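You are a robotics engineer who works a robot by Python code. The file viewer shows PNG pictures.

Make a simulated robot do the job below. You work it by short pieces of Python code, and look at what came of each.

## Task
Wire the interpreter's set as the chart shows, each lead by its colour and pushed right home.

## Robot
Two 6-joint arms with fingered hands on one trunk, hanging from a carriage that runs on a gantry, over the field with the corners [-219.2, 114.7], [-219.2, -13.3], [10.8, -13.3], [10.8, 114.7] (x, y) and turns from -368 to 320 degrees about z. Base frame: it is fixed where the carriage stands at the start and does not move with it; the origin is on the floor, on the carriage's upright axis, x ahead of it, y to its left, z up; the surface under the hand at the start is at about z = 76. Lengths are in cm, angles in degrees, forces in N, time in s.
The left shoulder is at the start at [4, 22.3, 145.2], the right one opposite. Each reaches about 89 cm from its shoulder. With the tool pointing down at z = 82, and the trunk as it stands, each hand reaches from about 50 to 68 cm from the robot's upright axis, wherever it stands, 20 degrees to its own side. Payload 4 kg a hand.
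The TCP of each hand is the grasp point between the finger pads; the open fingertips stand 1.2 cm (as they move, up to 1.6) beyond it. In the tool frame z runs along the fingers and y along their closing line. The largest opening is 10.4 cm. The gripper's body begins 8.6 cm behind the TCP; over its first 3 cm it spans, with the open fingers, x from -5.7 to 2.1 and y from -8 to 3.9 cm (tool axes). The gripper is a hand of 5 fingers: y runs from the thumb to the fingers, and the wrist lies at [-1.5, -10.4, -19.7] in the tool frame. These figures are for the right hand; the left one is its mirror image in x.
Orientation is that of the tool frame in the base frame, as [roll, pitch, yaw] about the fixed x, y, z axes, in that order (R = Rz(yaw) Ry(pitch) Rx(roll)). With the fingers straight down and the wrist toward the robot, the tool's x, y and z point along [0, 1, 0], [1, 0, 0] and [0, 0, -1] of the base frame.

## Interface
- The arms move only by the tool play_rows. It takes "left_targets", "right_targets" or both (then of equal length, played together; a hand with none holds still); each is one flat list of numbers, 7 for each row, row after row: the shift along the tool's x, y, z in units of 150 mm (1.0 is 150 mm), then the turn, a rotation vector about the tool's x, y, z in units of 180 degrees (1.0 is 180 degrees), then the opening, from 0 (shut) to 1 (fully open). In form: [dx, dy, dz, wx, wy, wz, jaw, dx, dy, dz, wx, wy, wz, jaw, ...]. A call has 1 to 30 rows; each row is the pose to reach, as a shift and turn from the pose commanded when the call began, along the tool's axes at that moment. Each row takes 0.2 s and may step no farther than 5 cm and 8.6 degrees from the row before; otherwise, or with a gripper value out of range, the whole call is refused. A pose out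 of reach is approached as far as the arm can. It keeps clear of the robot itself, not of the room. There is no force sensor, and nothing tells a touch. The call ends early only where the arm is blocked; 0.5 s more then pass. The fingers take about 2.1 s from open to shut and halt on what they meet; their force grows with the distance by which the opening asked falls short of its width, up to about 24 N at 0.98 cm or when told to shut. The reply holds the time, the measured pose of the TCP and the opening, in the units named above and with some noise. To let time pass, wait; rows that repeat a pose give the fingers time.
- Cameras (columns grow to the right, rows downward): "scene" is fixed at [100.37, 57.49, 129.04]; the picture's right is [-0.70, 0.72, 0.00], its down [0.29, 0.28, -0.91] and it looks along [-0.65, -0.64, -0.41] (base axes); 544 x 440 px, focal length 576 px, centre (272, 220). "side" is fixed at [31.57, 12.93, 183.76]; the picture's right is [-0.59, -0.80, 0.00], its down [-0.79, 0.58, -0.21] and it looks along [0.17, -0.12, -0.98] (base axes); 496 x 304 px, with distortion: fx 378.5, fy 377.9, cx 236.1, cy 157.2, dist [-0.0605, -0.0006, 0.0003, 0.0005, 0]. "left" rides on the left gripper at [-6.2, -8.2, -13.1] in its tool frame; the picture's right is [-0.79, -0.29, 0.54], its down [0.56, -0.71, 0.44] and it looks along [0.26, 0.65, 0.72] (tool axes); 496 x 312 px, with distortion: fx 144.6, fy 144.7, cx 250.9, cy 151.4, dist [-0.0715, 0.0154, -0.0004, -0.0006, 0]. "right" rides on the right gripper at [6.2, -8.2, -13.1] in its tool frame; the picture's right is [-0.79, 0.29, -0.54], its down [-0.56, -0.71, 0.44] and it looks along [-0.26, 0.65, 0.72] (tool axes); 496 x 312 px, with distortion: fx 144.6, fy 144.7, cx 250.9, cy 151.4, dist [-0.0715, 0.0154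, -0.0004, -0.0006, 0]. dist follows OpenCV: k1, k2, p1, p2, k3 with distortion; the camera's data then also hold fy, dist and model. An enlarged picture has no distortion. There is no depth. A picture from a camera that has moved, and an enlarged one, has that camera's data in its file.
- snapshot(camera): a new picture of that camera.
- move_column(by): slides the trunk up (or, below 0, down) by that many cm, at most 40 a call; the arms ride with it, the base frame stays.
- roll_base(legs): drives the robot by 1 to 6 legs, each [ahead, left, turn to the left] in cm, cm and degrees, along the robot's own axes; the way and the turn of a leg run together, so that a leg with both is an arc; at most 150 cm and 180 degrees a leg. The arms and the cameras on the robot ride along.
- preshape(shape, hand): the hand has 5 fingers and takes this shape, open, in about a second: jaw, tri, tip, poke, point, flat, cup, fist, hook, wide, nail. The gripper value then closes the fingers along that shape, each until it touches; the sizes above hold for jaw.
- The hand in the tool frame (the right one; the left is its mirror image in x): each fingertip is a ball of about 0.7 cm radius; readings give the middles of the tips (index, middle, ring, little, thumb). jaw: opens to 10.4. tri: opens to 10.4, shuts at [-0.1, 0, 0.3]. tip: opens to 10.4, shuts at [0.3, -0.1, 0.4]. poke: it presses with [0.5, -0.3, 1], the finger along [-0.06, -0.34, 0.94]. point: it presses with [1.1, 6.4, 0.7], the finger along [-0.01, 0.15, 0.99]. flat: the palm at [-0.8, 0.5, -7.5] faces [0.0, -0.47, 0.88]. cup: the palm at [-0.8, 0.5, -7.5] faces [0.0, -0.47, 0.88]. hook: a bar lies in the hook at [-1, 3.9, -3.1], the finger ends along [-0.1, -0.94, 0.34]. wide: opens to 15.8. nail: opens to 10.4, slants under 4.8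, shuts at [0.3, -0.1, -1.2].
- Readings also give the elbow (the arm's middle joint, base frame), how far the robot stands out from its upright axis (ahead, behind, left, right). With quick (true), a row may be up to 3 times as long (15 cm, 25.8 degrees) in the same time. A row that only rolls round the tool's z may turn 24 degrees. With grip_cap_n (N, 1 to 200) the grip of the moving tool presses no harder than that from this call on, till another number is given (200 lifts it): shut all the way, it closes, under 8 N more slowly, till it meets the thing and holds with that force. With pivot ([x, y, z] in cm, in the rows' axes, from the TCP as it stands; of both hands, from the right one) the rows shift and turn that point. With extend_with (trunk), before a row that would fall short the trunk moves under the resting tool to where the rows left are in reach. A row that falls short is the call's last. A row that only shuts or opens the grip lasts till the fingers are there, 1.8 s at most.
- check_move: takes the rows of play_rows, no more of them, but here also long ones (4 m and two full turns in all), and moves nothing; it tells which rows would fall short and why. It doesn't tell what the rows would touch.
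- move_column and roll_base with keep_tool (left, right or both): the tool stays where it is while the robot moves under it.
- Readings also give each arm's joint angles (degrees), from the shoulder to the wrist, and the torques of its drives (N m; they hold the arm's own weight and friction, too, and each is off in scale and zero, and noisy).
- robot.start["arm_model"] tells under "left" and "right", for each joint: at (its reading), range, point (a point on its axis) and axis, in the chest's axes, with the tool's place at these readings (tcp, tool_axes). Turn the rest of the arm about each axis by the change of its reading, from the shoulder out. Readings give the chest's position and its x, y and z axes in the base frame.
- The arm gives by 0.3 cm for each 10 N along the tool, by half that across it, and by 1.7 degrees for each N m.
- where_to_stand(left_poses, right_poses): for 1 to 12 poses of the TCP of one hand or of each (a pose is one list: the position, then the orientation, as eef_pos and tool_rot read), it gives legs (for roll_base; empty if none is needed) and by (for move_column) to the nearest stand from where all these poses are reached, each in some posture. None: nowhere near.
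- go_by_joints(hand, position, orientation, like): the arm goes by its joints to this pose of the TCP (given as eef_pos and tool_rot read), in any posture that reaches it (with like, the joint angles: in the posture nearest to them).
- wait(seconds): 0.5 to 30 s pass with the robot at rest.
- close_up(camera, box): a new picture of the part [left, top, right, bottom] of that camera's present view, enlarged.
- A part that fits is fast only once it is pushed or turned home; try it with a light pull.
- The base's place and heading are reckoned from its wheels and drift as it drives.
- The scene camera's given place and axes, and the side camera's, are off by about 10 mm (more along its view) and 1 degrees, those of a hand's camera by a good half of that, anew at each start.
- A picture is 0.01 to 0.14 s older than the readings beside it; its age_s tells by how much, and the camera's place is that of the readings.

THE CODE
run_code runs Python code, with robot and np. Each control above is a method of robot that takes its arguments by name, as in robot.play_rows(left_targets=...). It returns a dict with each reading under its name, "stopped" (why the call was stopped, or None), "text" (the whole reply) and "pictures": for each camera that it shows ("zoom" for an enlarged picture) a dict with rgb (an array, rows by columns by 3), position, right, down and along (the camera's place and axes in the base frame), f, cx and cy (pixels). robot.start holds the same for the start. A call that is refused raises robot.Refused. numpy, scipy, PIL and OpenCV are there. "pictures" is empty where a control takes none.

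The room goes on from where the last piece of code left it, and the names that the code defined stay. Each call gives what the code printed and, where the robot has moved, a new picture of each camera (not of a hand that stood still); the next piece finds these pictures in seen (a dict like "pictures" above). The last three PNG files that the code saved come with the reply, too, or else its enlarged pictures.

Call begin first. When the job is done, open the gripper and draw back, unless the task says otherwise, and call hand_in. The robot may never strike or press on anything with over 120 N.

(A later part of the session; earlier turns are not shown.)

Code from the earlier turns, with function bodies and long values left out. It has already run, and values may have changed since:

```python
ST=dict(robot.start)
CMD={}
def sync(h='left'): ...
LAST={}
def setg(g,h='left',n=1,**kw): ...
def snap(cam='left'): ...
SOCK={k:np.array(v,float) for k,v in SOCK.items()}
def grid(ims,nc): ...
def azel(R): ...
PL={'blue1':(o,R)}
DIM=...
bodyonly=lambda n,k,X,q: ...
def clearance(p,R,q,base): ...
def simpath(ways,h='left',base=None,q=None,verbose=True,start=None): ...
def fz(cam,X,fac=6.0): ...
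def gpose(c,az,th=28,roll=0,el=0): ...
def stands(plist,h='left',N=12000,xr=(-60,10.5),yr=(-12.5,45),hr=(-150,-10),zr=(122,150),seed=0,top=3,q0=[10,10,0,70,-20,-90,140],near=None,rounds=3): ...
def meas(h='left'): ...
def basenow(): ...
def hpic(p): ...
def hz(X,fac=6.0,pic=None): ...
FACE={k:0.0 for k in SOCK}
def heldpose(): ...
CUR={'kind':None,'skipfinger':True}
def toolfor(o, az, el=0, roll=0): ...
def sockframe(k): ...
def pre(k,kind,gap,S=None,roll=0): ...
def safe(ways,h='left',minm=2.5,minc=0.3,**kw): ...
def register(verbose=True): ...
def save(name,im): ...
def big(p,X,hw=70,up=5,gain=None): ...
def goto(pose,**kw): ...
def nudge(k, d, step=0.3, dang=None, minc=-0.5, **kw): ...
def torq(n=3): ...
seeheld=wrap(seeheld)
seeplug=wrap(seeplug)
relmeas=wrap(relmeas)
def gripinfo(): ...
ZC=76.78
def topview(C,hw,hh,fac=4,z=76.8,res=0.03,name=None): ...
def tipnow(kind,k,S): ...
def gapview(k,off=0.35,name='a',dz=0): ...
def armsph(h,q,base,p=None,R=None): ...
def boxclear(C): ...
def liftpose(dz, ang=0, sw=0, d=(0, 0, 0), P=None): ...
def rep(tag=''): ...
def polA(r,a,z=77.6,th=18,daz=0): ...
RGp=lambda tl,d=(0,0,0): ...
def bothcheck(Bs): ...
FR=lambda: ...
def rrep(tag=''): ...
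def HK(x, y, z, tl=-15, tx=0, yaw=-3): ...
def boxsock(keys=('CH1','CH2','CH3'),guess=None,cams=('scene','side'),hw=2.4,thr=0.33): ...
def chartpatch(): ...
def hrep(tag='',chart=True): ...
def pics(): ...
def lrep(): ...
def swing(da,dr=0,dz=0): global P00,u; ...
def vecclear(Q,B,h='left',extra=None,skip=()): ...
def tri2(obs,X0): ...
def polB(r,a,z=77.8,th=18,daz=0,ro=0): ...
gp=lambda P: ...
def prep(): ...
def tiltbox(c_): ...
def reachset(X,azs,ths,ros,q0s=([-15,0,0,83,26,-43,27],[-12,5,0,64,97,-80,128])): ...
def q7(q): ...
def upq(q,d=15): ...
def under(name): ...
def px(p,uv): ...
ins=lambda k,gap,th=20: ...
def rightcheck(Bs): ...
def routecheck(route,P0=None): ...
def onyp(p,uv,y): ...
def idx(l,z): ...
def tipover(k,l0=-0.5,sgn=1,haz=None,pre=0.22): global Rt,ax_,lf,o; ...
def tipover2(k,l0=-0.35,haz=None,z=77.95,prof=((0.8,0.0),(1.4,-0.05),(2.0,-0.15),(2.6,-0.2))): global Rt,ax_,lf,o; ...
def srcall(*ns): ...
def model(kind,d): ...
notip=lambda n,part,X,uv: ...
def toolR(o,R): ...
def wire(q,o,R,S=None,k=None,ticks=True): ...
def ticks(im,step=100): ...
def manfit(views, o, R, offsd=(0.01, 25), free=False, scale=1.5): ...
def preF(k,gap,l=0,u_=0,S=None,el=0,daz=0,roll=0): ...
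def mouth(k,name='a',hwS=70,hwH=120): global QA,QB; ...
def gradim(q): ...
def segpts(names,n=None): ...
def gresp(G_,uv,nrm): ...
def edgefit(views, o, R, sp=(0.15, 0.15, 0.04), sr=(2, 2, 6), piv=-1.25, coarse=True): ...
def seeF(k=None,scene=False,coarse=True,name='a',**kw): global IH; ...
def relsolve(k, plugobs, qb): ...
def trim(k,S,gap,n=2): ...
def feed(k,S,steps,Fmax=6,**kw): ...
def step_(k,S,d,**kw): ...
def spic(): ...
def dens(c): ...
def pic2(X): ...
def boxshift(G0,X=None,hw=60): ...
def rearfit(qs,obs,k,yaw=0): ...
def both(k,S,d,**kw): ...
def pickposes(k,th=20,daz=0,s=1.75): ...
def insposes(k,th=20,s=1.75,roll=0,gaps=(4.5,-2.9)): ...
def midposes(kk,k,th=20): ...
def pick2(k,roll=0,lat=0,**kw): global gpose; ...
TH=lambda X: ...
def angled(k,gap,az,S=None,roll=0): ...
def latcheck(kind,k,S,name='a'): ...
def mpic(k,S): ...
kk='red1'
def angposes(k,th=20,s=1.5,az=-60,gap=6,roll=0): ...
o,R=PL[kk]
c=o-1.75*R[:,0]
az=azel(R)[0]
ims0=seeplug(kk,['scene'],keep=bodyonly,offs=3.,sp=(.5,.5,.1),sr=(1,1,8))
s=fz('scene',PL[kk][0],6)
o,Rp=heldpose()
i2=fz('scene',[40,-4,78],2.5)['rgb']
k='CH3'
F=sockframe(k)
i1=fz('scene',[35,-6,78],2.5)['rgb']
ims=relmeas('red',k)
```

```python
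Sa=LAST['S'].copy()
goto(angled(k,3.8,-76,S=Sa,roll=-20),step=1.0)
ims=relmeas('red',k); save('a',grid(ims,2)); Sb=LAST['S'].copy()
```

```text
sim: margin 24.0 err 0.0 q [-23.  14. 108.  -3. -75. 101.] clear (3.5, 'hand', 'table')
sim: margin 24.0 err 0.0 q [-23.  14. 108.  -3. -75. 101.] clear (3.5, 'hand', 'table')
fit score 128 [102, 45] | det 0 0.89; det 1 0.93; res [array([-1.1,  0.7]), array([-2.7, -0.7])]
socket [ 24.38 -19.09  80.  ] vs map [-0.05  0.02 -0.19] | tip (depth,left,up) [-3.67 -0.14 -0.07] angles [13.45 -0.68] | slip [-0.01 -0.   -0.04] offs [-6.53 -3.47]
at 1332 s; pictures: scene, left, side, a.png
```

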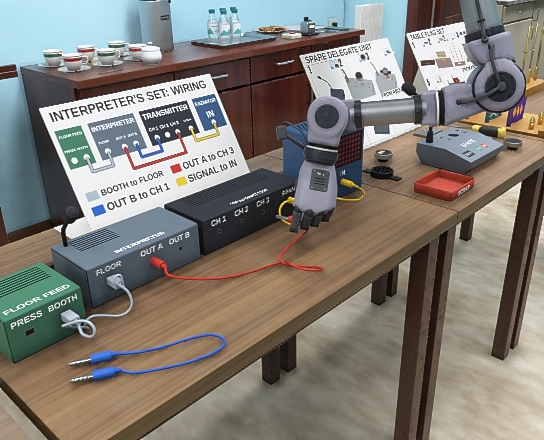

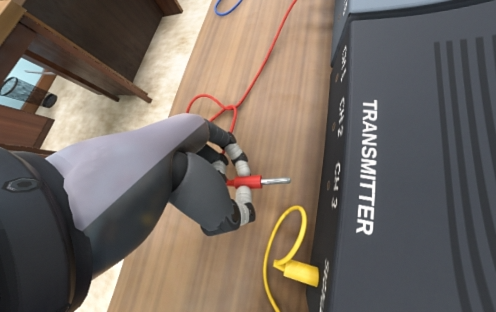

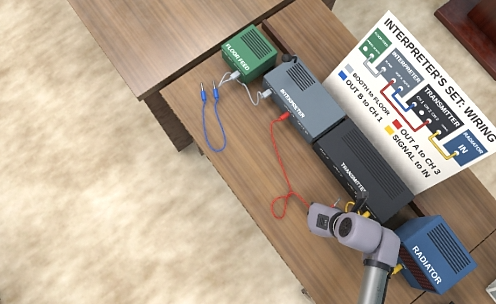

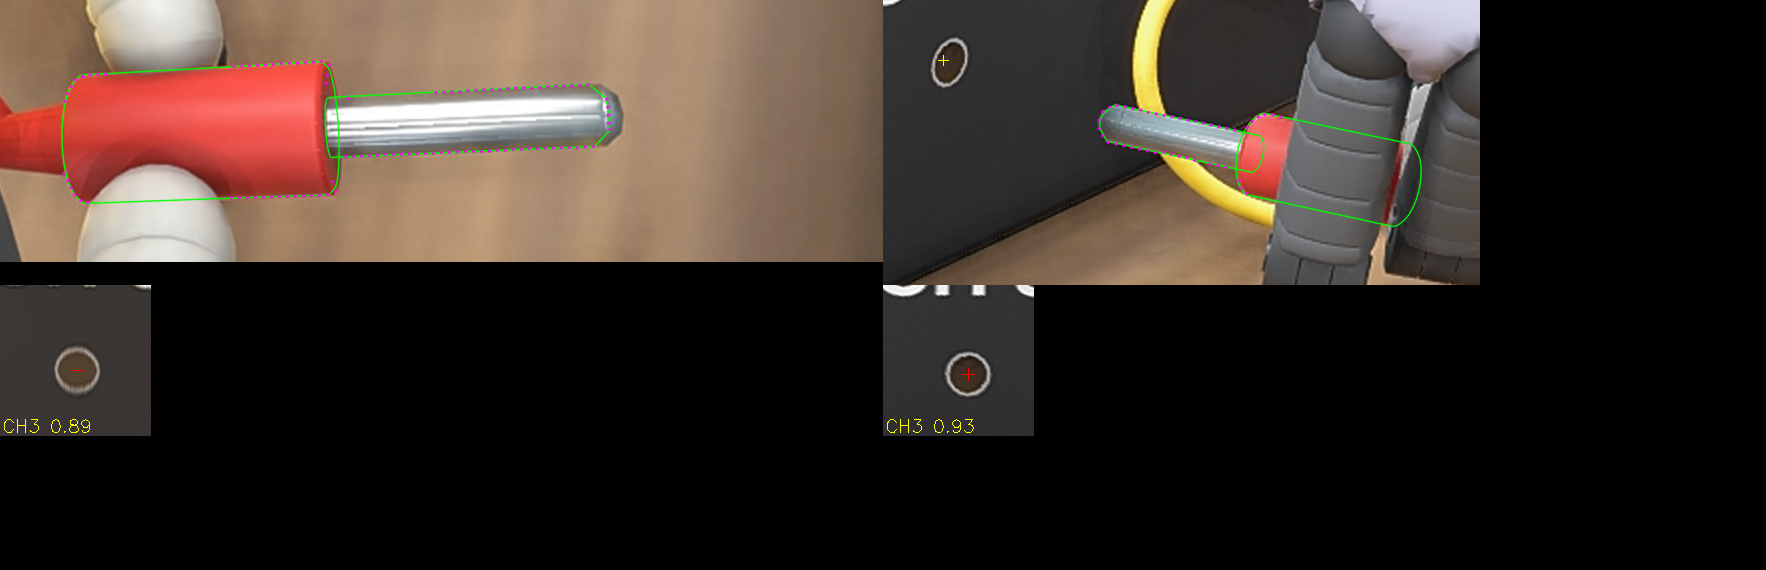

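```python
S1=(Sa+Sb)/2
simpath([pre(k,'red',4.0,S1,roll=-20),pre(k,'red',-2.9,S1,roll=-20)])
safe([pre(k,'red',4.0,S1,roll=-20)],step=1,astep=4); d=latcheck('red',k,S1)
```

```text
sim: margin 19.0 err 0.0 q [-14.   9. 102.  -4. -75.  84.] clear (0.2, 'thumb', 'trans')
sim: margin 25.8 err 0.0 q [-24.  19. 107.   4. -70.  89.] clear (3.5, 'hand', 'table')
fit score 95 [109] | held [ 24.19 -12.3   79.92] (-89.7, -0.6) change [-0.    0.01 -0.02] in tool [-1.76 -0.79 -0.34] [-0.87 -0.36  0.35] sd [0.01 0.01 0.03 0.   0.82 0.37] offs []
tip vs S [-3.89 -0.17 -0.1 ] azel (-89.7, -0.6) | det 0.89 socket at tip height vs tip [3.89 0.15 0.  ] ray slope [-0.28 -0.06  1.  ]
at 1337 s; pictures: scene, left, side, a.png
```

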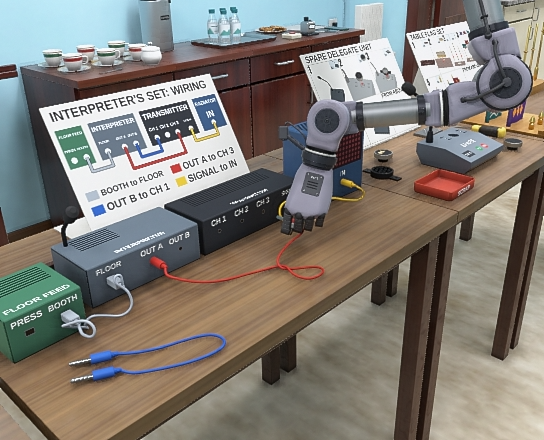

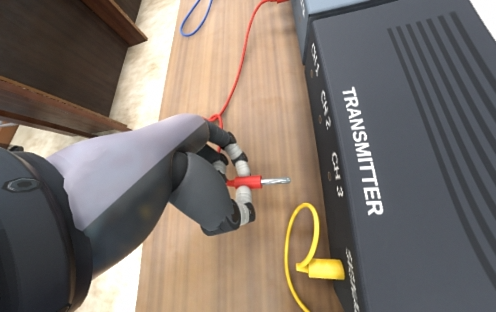

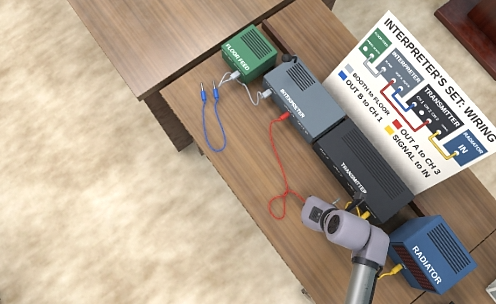

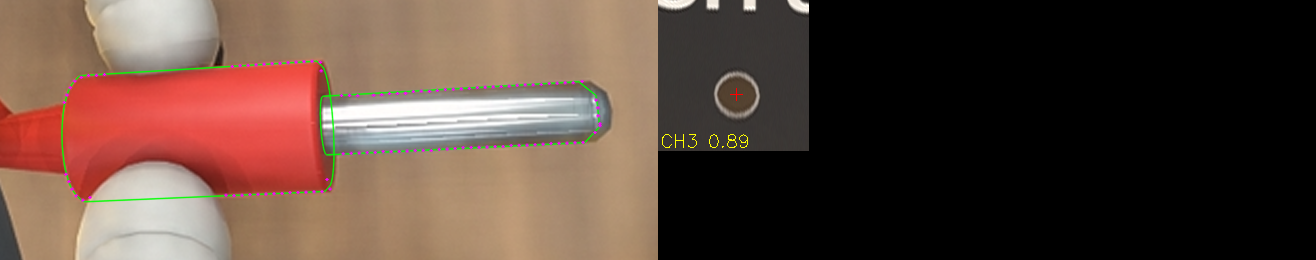

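```python
nudge(k,[2.3,0.15,0.08],step=0.6,dang=[0,-0.5,-0.3]); d=latcheck('red',k,S1)
s=fz('scene',SOCK[k],6); o,Rp=heldpose(); save('b',big(s,SOCK[k]-F[:,0]*1,120,4,0.7)['rgb'])
```

```text
sim: margin 26.3 err 0.0 q [-21.  16. 106.   2. -71.  87.] clear (3.5, 'hand', 'table')
fit score 87 [105] | held [ 24.55 -14.51  80.1 ] (-90.0, -0.1) change [ 0. -0.  0.] in tool [-1.76 -0.79 -0.35] [-0.87 -0.35  0.35] sd [0.01 0.01 0.03 0.   0.83 0.38] offs []
tip vs S [-1.68  0.17  0.11] azel (-90.0, -0.1) | det 0.09 socket at tip height vs tip [ 1.66 -0.67  0.  ] ray slope [-0.15 -0.01  1.  ]
at 1338 s; pictures: scene, left, side, a.png, b.png
```

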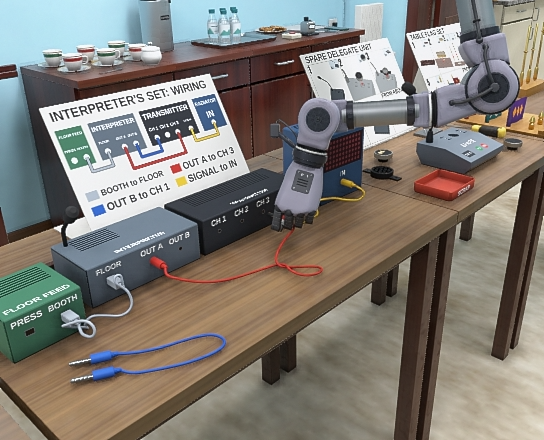

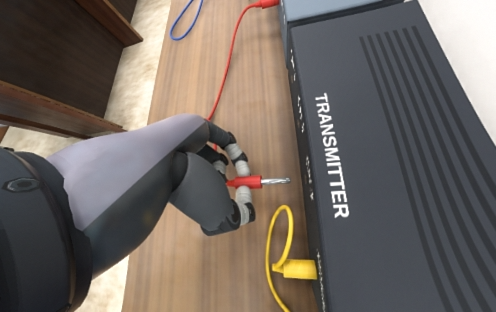

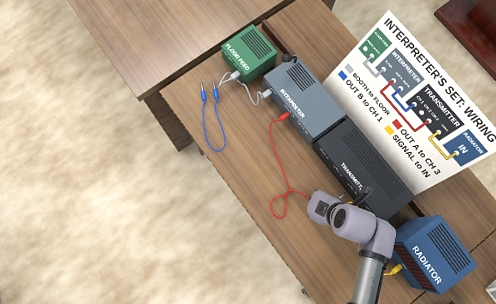

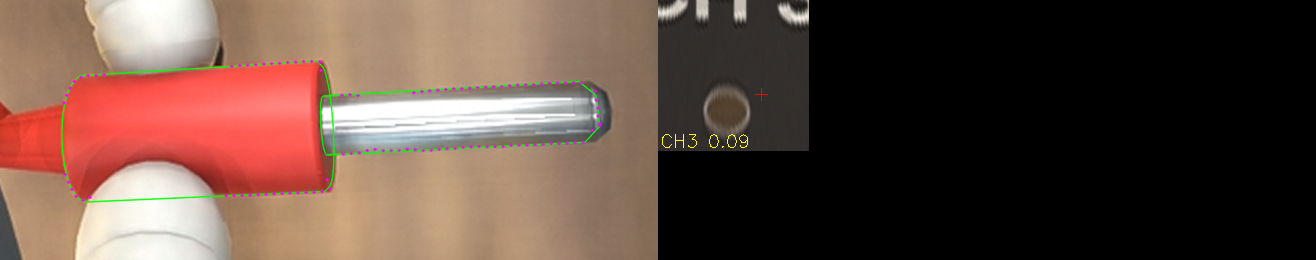

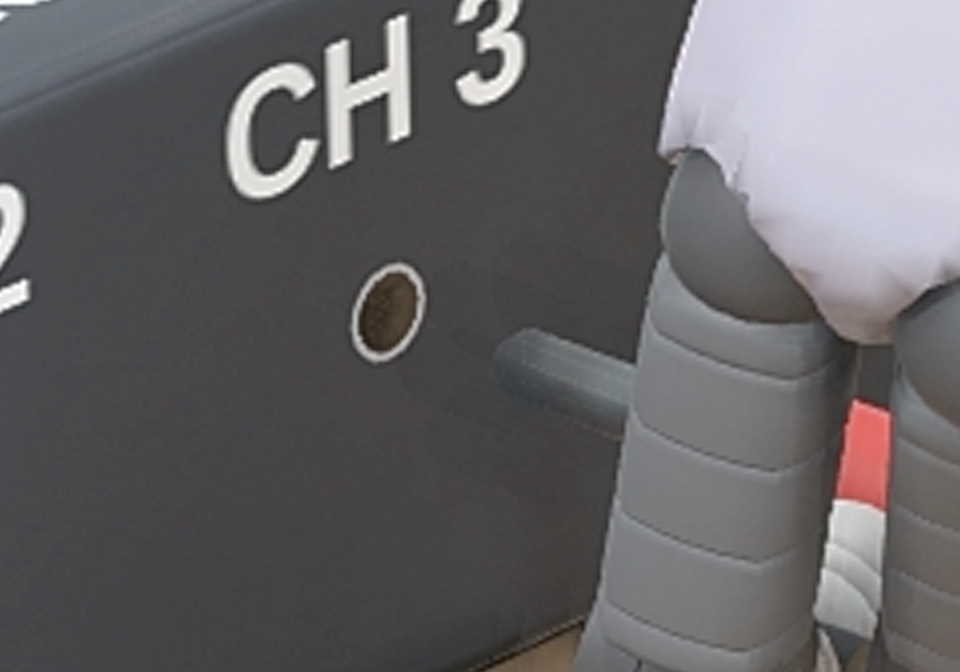

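```python
nudge(k,[1.05,0,0],step=0.3); CUR['kind']='red'
X=S1-F[:,0]*0.4; i1=big(hz(X,6),X,100,3.5,0.6)['rgb']; i2=big(fz('scene',X,6),X,70,5,0.6)['rgb']; save('a',grid([i1,i2],2)); print(tipnow('red',k,S1))
```

```text
sim: margin 24.7 err 0.02 q [-19.  15. 105.   1. -72.  86.] clear (3.5, 'hand', 'table')
(array([-0.55,  0.04,  0.03]), (-90.1, -0.0))
at 1339 s; pictures: scene, left, side, a.png
```

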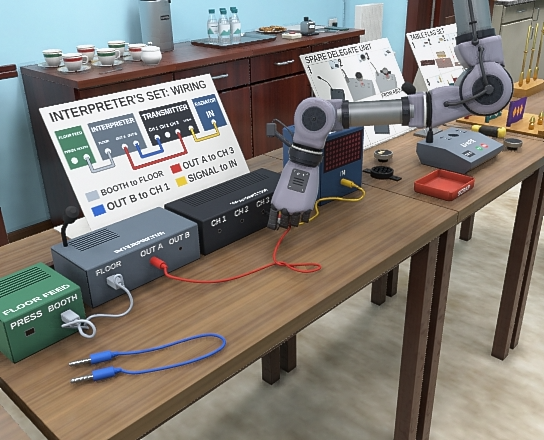

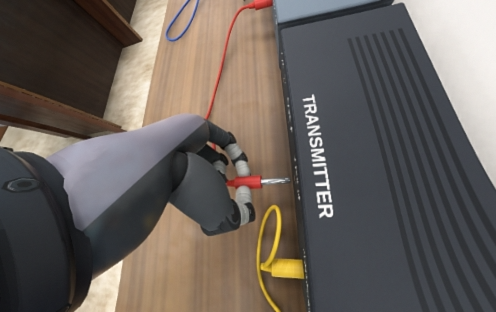

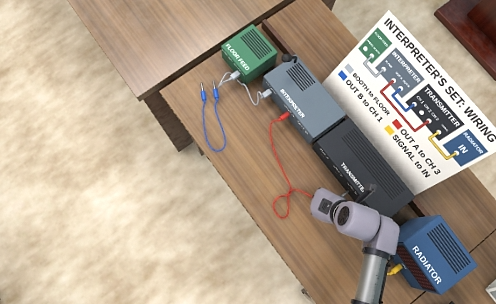

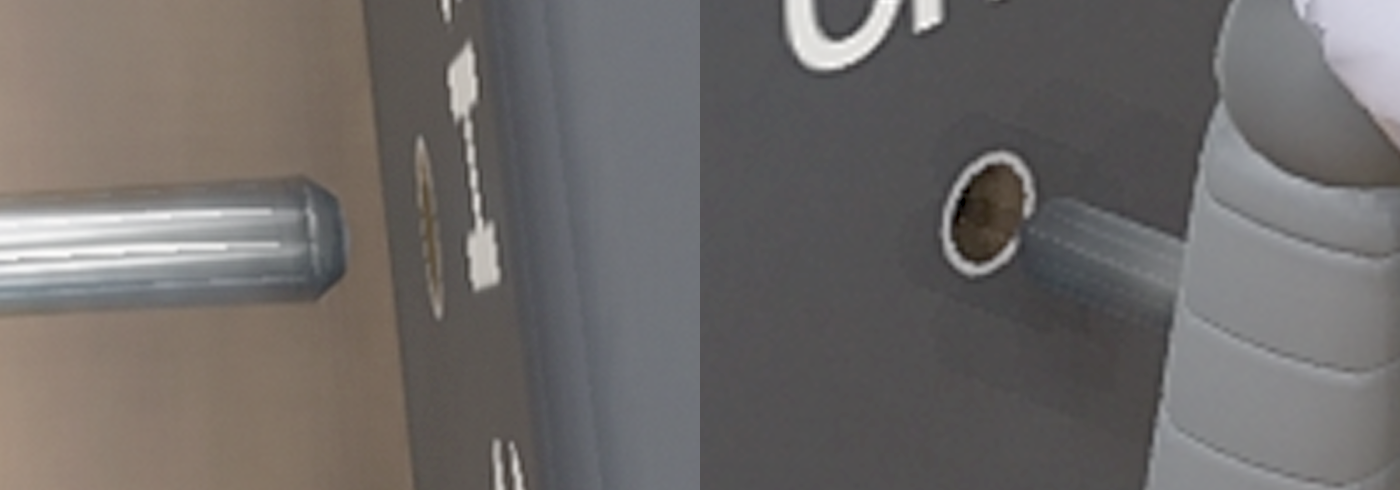

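```python
T0=torq(1); ims=[]
step_(k,S1,[0.2,0.03,0.04]); feed(k,S1,[.25,.25,.25,.3,.3],Fmax=7); save('a',grid(ims,3))
```

```text
[0.2, 0.03, 0.04] tip [-0.38  0.    0.11] lag [ 0.07 -0.18  0.02] F [ 2.8  1.3 -3.5] [-0.68, 0.84, -1.19] [0.11, -1.46, -1.33]
tip [-0.15  0.05  0.1 ] lag [ 0.05 -0.12  0.01] F [ 3.3  1.6 -4.4] [-0.68, 0.84, -1.19] [0.11, -1.46, -1.33]
tip [0.13 0.06 0.02] lag [ 0.08 -0.11 -0.07] F [ 2.4  0.2 -2. ] [-0.68, 0.84, -1.19] [0.11, -1.46, -1.33]
tip [ 0.28 -0.02 -0.05] lag [-0.02 -0.2  -0.13] F [ 2.6 -1.4 -1. ] [-0.68, 0.84, -1.19] [0.11, -1.46, -1.33]
tip [0.73 0.12 0.15] lag [ 0.13 -0.06  0.06] F [ 3.1 -0.6 -1.9] [-0.68, 0.84, -1.19] [0.11, -1.46, -1.33]
tip [ 0.85 -0.01  0.08] lag [-0.05 -0.19 -0.01] F [ 6.5  1.5 -3.8] [-0.68, 0.84, -1.19] [0.11, -1.46, -1.33]
at 1345 s; pictures: scene, left, side, a.png
```

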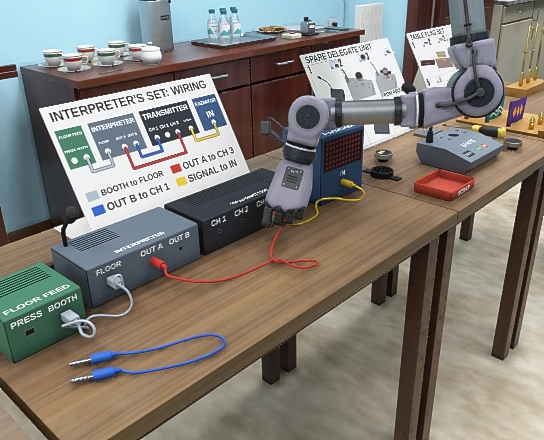

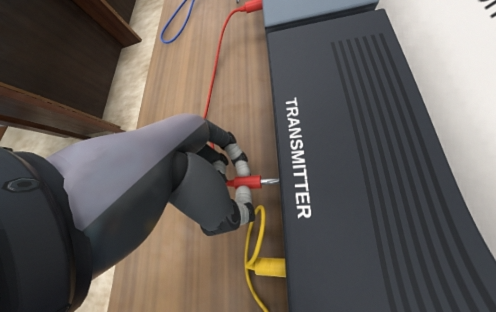

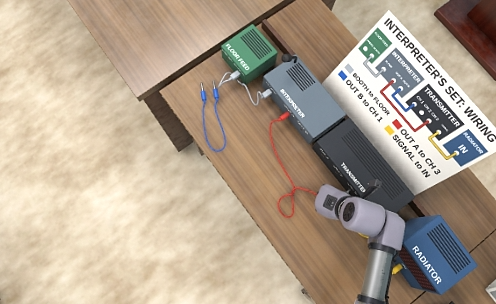

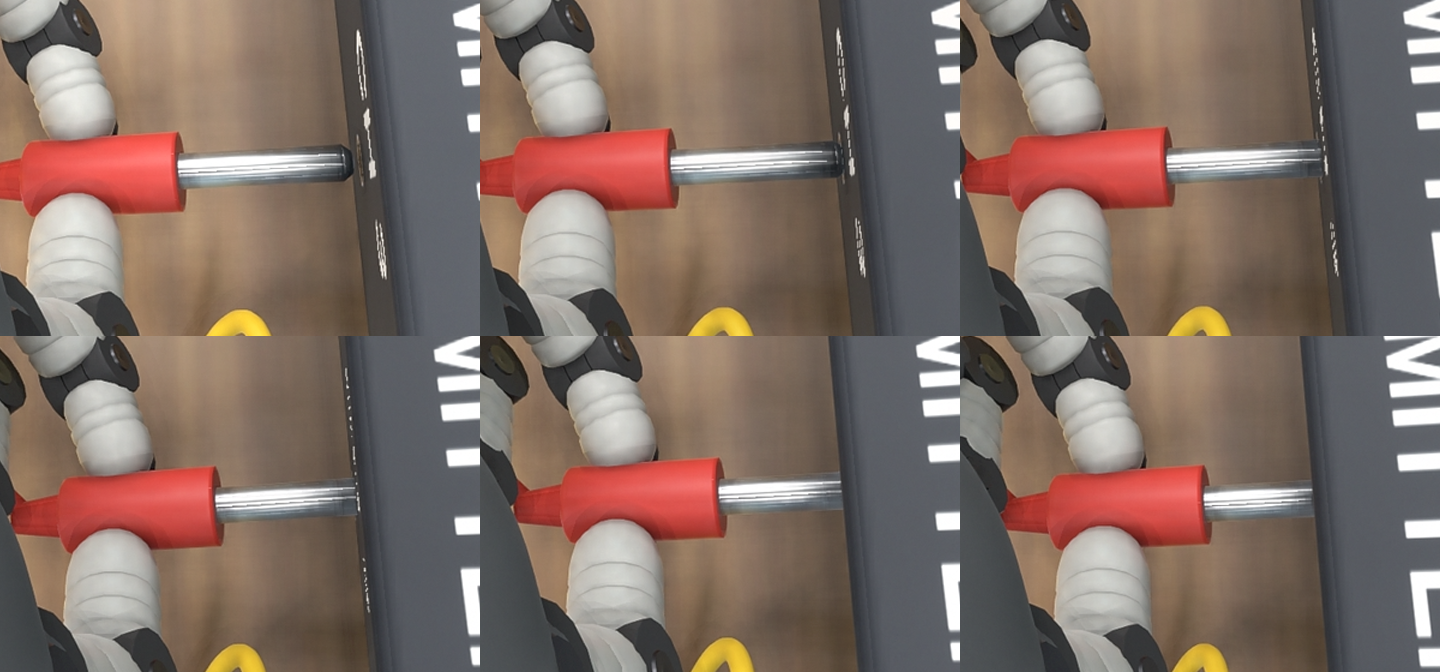

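```python
ims=[]
feed(k,S1,[.3,.3,.3],Fmax=12,grip_cap_n=20); feed(k,S1,[.25,.25,.25,.2,.2],Fmax=20,grip_cap_n=30); save('a',grid(ims,4))
```

```text
tip [0.98 0.08 0.08] lag [-0.22 -0.09 -0.01] F [ 8.5  0.3 -5. ] [-0.7, 0.66, -1.15] [0.19, -1.27, -1.43]
tip [1.51 0.02 0.04] lag [ 0.01 -0.17 -0.05] F [ 9.1  0.3 -5.8] [-0.7, 0.66, -1.15] [0.15, -1.29, -1.34]
tip [1.62 0.11 0.1 ] lag [-0.18 -0.06  0.02] F [ 8.9  0.9 -4.6] [-0.7, 0.66, -1.15] [0.24, -1.38, -1.34]
tip [1.79 0.12 0.02] lag [-0.26 -0.06 -0.05] F [11.5 -1.5 -5.3] [-0.71, 0.8, -1.24] [0.24, -1.38, -1.34]
tip [ 1.89 -0.02  0.13] lag [-0.41 -0.21  0.05] F [14.  -0.2 -4.7] [-0.71, 0.8, -1.24] [0.24, -1.38, -1.34]
tip [2.2  0.01 0.03] lag [-0.35 -0.17 -0.05] F [13.9  0.5 -5.5] [-0.68, 0.68, -1.23] [0.24, -1.38, -1.34]
tip [ 2.33 -0.   -0.07] lag [-0.42 -0.19 -0.14] F [14.5 -0.3 -5.1] [-0.68, 0.68, -1.23] [0.24, -1.38, -1.34]
tip [ 2.52  0.11 -0.05] lag [-0.44 -0.07 -0.13] F [14.5  0.7 -5.8] [-0.68, 0.68, -1.23] [0.24, -1.38, -1.34]
at 1351 s; pictures: scene, left, side, a.png
```

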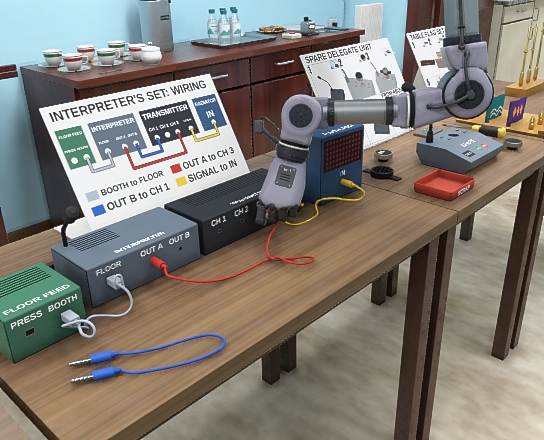

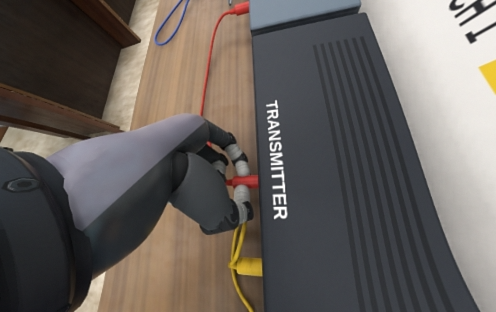

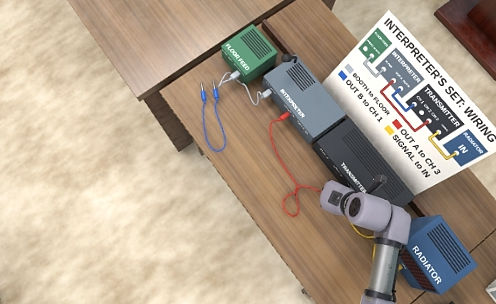

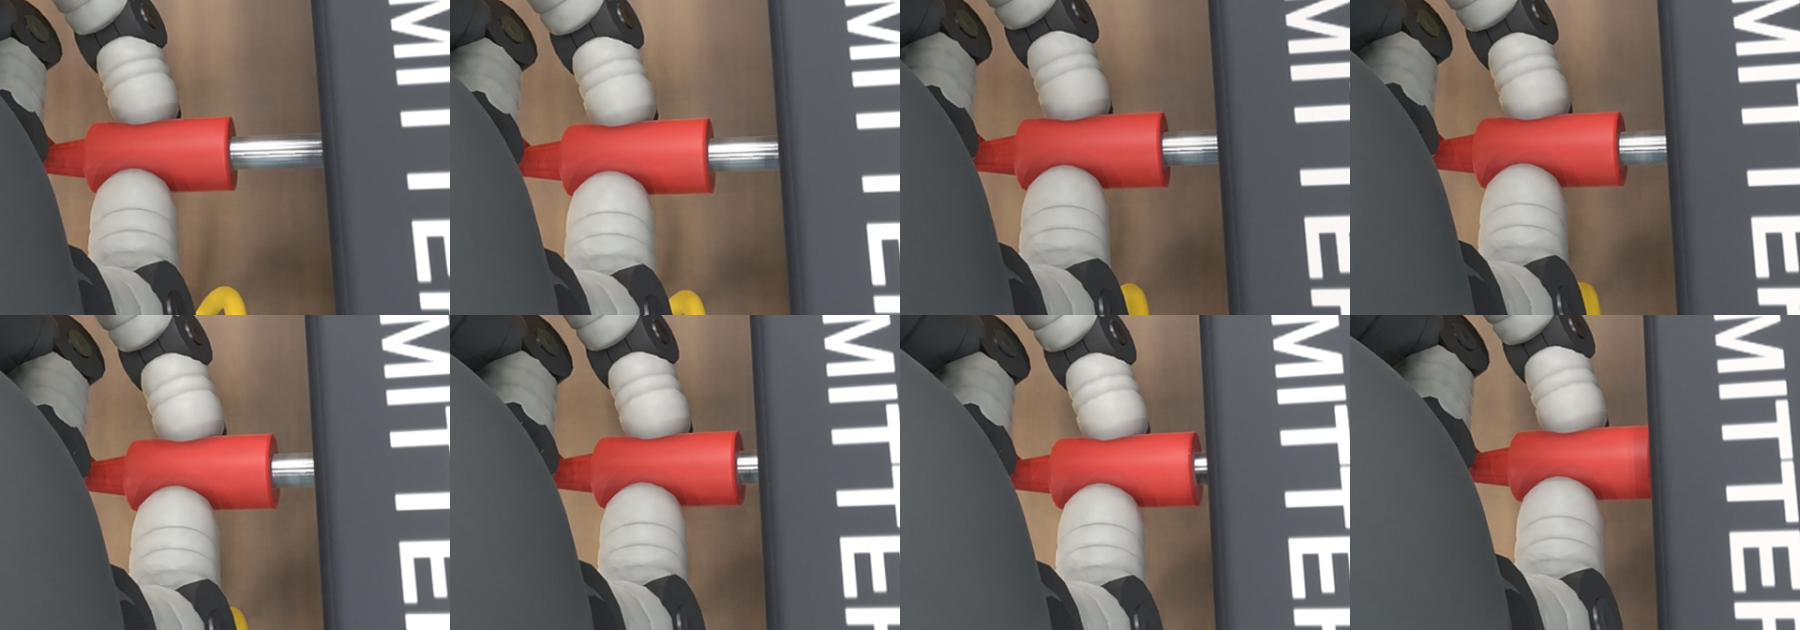

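```python
ims=[]; print(clearance(*meas(),np.array(ST['left_joint angles']),basenow()), sorted((boxclear([c]) for c in armsph('left',np.array(ST['left_joint angles']),np.array(basenow()))))[:6])
feed(k,S1,[.2,.2,.2,.15],Fmax=19); save('a',grid(ims,4))
```

```text
(0.6, 'thumb', 'trans') [(0.5, 'thumb', 'trans'), (2.0, 'hand', 'trans'), (2.2, 'thumb', 'trans'), (2.3, 'hand', 'trans'), (3.5, 'hand', 'trans'), (3.6, 'hand', 'table')]
tip [ 2.73 -0.    0.08] lag [-0.42 -0.18  0.01] F [14.7  0.6 -5.1] [-0.68, 0.68, -1.23] [0.24, -1.38, -1.34]
tip [3.04 0.12 0.03] lag [-0.32 -0.07 -0.04] F [16.2  0.9 -6.8] [-0.68, 0.68, -1.23] [0.24, -1.38, -1.34]
tip [ 3.04  0.11 -0.  ] lag [-0.52 -0.07 -0.06] F [18.4  1.6 -7.1] [-0.69, 0.76, -1.22] [0.16, -1.3, -1.32]
tip [ 2.91  0.04 -0.02] lag [-0.79 -0.14 -0.08] F [20.8  1.7 -7.3] [-0.69, 0.76, -1.22] [0.17, -1.32, -1.35]
at 1354 s; pictures: scene, left, side, a.png
```

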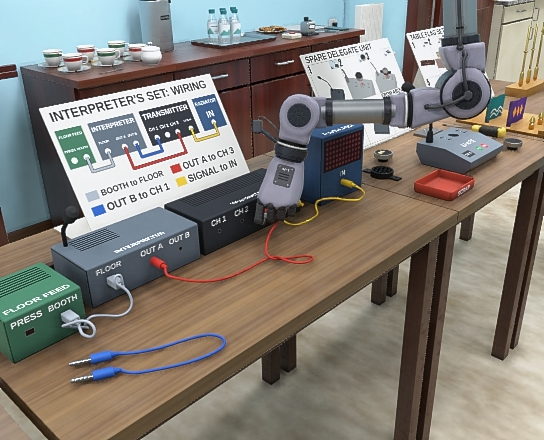

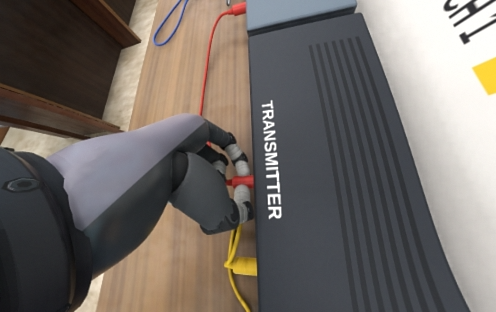

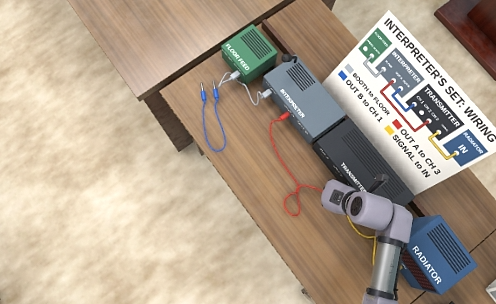

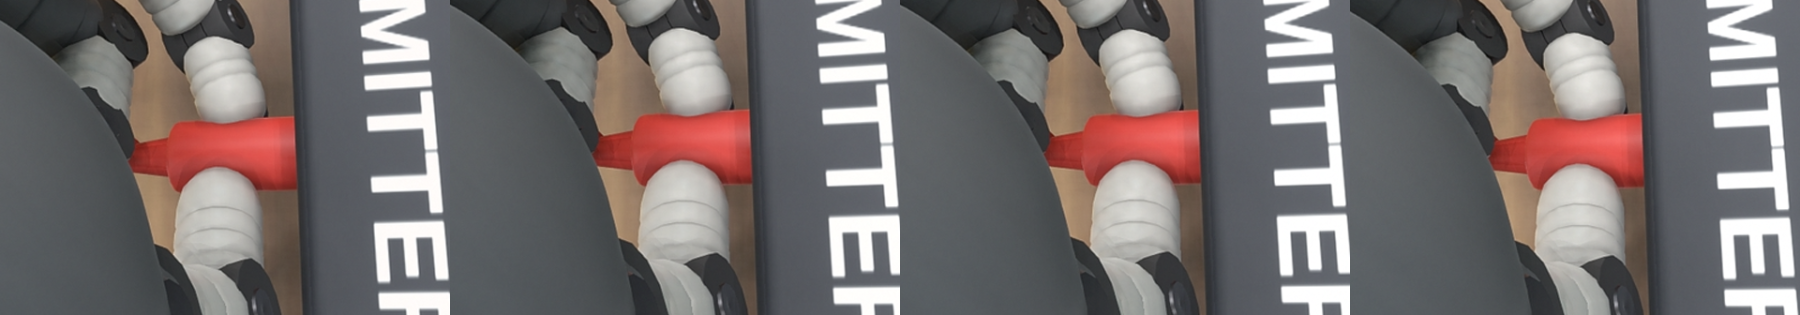

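```python
ims=[]
step_(k,S1,[-0.6,0,0]); step_(k,S1,[-0.4,0,0]); step_(k,S1,[0.15,0,0]); save('b',grid(ims,4))
setg(0.25,n=2,grip_cap_n=200)
nudge(k,[-0.8,0.8,2.3],step=0.6); nudge(k,[-2.0,0,1.2],step=0.8); gapview(k)
X=np.array([16.4,-19.6,80.2]); save('c',big(hz(X),X+[0,1,0],100,5,0.7)['rgb'])
```

```text
[-0.6, 0, 0] tip [ 3.01  0.16 -0.1 ] lag [-0.09 -0.02 -0.18] F [11.1  0.8 -3.4] [-0.7, 0.74, -1.23] [0.19, -1.34, -1.36]
[-0.4, 0, 0] tip [ 2.91 -0.01 -0.08] lag [ 0.21 -0.18 -0.17] F [ 3.2  1.6 -3.3] [-0.7, 0.74, -1.23] [0.08, -1.34, -1.25]
[0.15, 0, 0] tip [ 2.76  0.06 -0.03] lag [-0.09 -0.11 -0.12] F [ 7.8  3.8 -7.5] [-0.7, 0.74, -1.23] [0.08, -1.34, -1.25]
sim: margin 22.6 err 0.0 q [-15.  13. 106.  -0. -78.  84.] clear (2.2, 'thumb', 'trans')
sim: margin 26.6 err 0.0 q [-18.  17. 110.   3. -79.  86.] clear (4.4, 'thumb', 'trans')
sim: margin 26.2 err 0.0 q [-17.  16. 110.   3. -79.  86.] clear (4.3, 'thumb', 'trans')
cam off face 0.39470136018049473 dist 18.70459417504825
at 1362 s; pictures: scene, left, side, b.png, a.png, c.png
```

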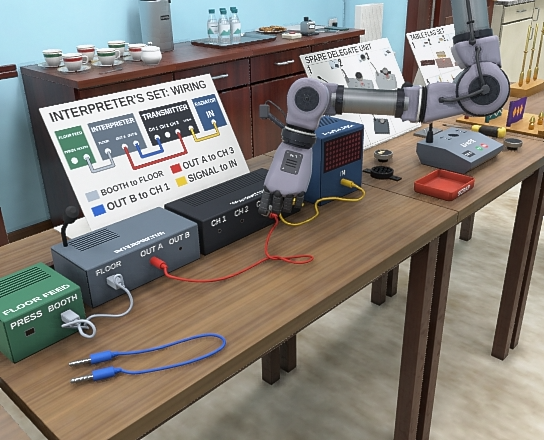

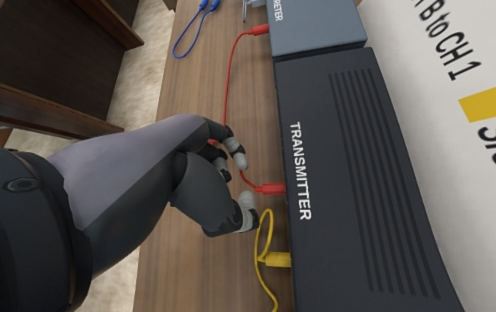

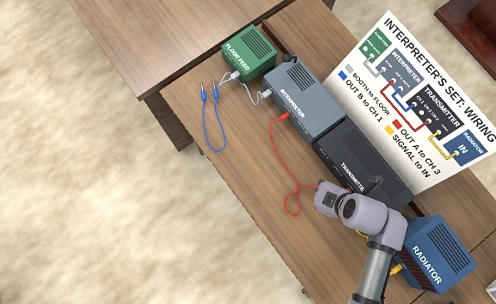

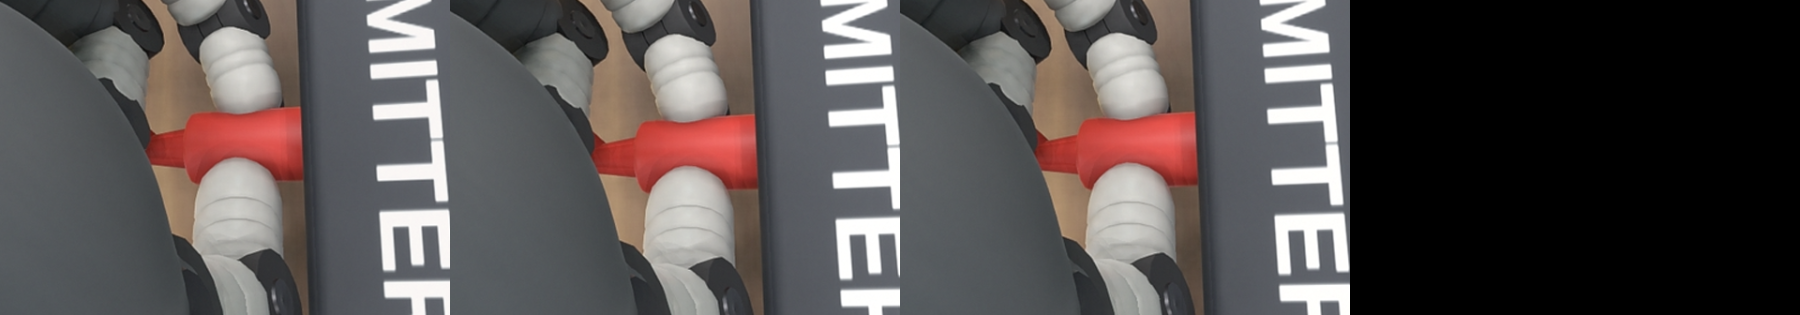

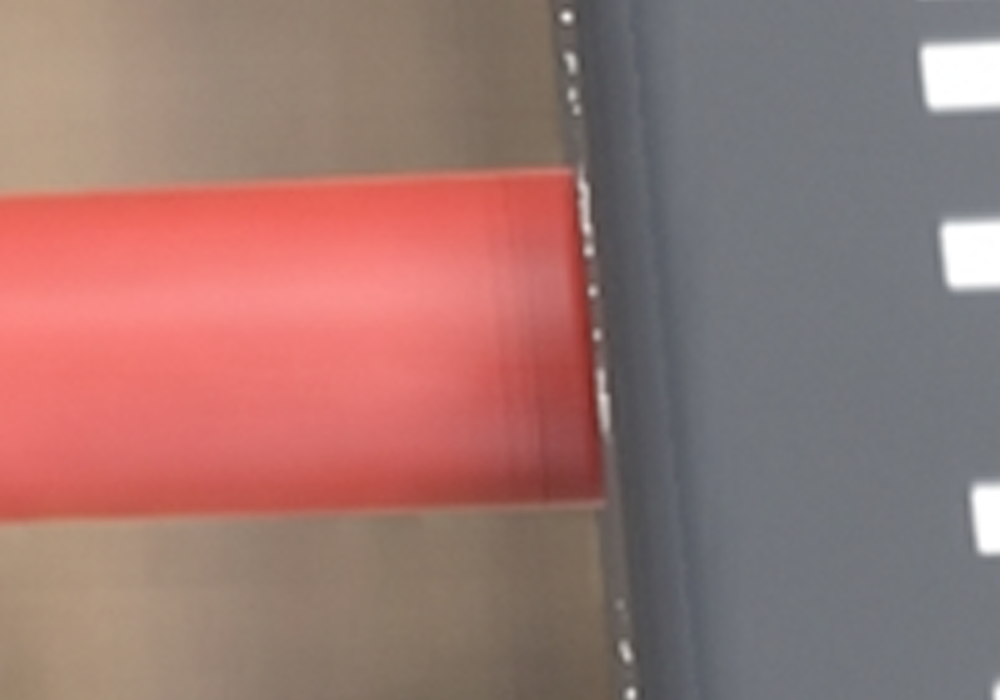

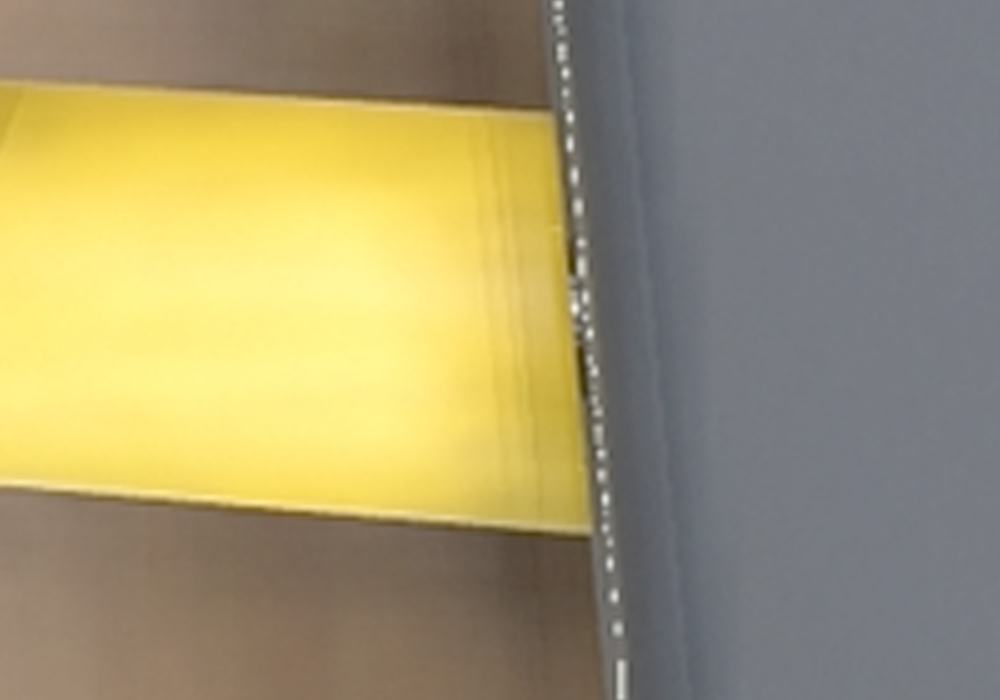

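```python
print(SOCK.keys(),DIM['yel'],FACE)
SOCK['SIG']=np.array([16.43,-19.11,80.19])
P=hpic(snap()); print(P['position'])
p,R=CMD['left']; simpath([(p+[-3,0,0.5],R)])
ims=[]
for dy in (0.15,-0.25,-0.2):
    p,R=CMD['left']; safe([(p+[0,dy,0],R)],step=0.3); P=hpic(snap()); print(P['position']); ims.append(big(hz(SOCK['SIG']),SOCK['SIG'],60,5,0.7)['rgb'])
save('a',grid(ims,3))
```

```text
dict_keys(['PRESS', 'BOOTH', 'FLOOR', 'OUTA', 'OUTB', 'CH1', 'CH2', 'CH3', 'SIG', 'IN']) ('round', [2.8, 0.7, 0.95, 0.275]) {'PRESS': 1.7, 'BOOTH': 1.7, 'FLOOR': 0.0, 'OUTA': 0.0, 'OUTB': 0.0, 'CH1': 0.0, 'CH2': 0.0, 'CH3': 0.0, 'SIG': 0.0, 'IN': -2.7}
[ 24.49 -18.72  98.89]
sim: margin 22.0 err 0.0 q [-20.  12. 114.  -1. -80.  85.] clear (4.5, 'thumb', 'trans')
sim: margin 26.5 err 0.0 q [-18.  16. 110.   3. -79.  86.] clear (4.4, 'thumb', 'trans')
[ 24.44 -18.61  98.97]
sim: margin 26.0 err 0.0 q [-17.  16. 110.   3. -79.  86.] clear (4.2, 'thumb', 'trans')
[ 24.4  -18.94  99.  ]
sim: margin 25.7 err 0.0 q [-17.  16. 110.   2. -79.  86.] clear (4.1, 'thumb', 'trans')
[ 24.5  -19.03  98.93]
at 1363 s; pictures: scene, left, side, a.png
```

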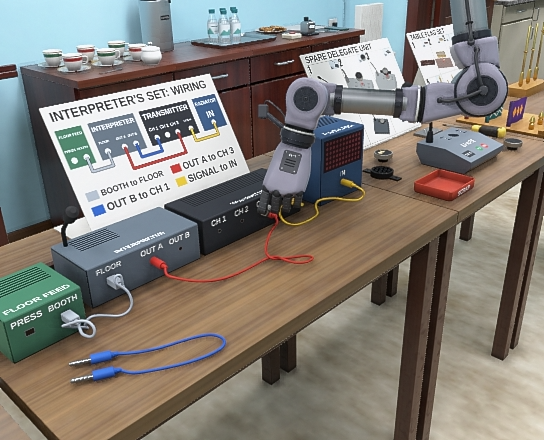

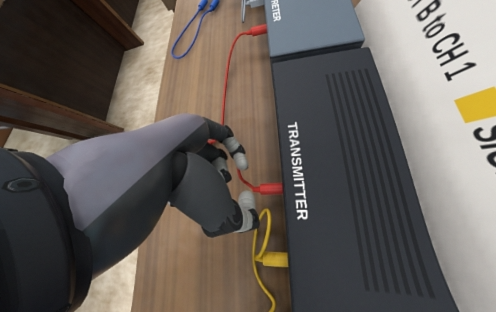

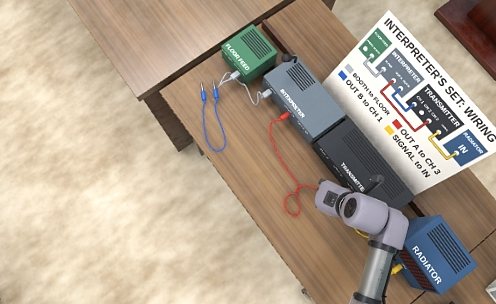

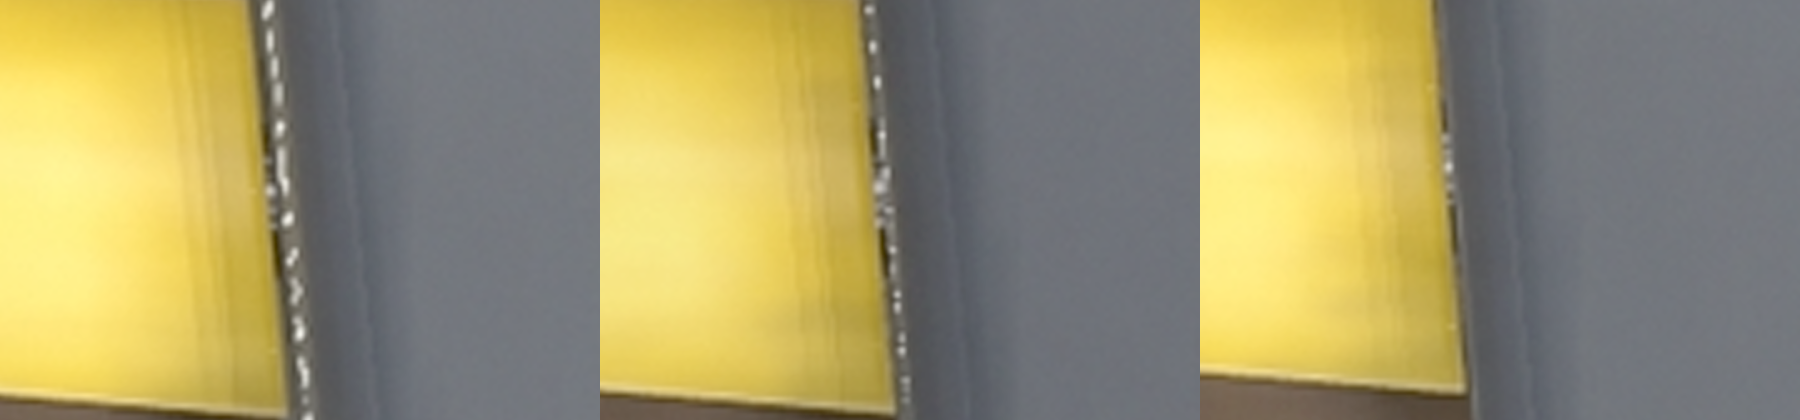

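```python
nudge('CH3',[-5,3,2],step=1.5,minc=1); safe([gpose([40,-4,86],-70,20,-12)])
def P_(c,az,th=20,roll=0): return gpose(np.array(c,float),az,th,roll)
picks=[P_([72.5,0,ZC],-25),P_([71.5,-1,ZC+4],-25),P_([73,1,ZC+1.5],-25,15)]
for r_ in (-10,-20):
    print(r_); stands(picks+[P_([55,2,84],-55,20,-5),P_([42,-3,84],-70,20,r_)]+angposes('CH1',roll=r_,az=-68,gap=4)+insposes('CH1',s=1.6,roll=r_),hr=(-130,-30),xr=(-45,10.5),yr=(-12.5,60),N=25000,top=3)
t=topview([64,-5],18,13,fac=3,res=0.03,name='a')
```

```text
sim: margin 30.3 err 0.0 q [-24.  31. 114.  14. -75.  94.] clear (5.8, 'thumb', 'trans')
sim: margin 32.6 err 0.0 q [-22.  43. 100.  16. -64. 108.] clear (9.1, 'hand', 'table')
-10
[ -8. -12. -54. 134.] score 14 mg 14 cl 5.8 [[21, 32, 31, -9, -58, 132], [-29, 5, 114, -15, -65, 83]]
[ -9. -12. -53. 132.] score 14 mg 14 cl 5.7 [[24, 32, 30, -11, -59, 130], [-26, 5, 116, -14, -68, 80]]
[ -8. -12. -53. 133.] score 14 mg 14 cl 5.8 [[21, 32, 32, -10, -59, 131], [-28, 5, 115, -15, -66, 81]]
-20
[ -9.  -2. -63. 133.] score 17 mg 17 cl 6.2 [[18, 34, 36, -6, -66, 137], [-19, 8, 113, -5, -80, 89]]
[ -9.  -7. -57. 133.] score 17 mg 17 cl 5.9 [[23, 31, 33, -10, -63, 133], [-20, 7, 115, -5, -79, 82]]
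[ -9.   2. -65. 131.] score 16 mg 16 cl 6.3 [[19, 34, 38, -5, -70, 138], [-15, 8, 113, -5, -84, 90]]
at 1366 s; pictures: scene, left, side, a.png
```

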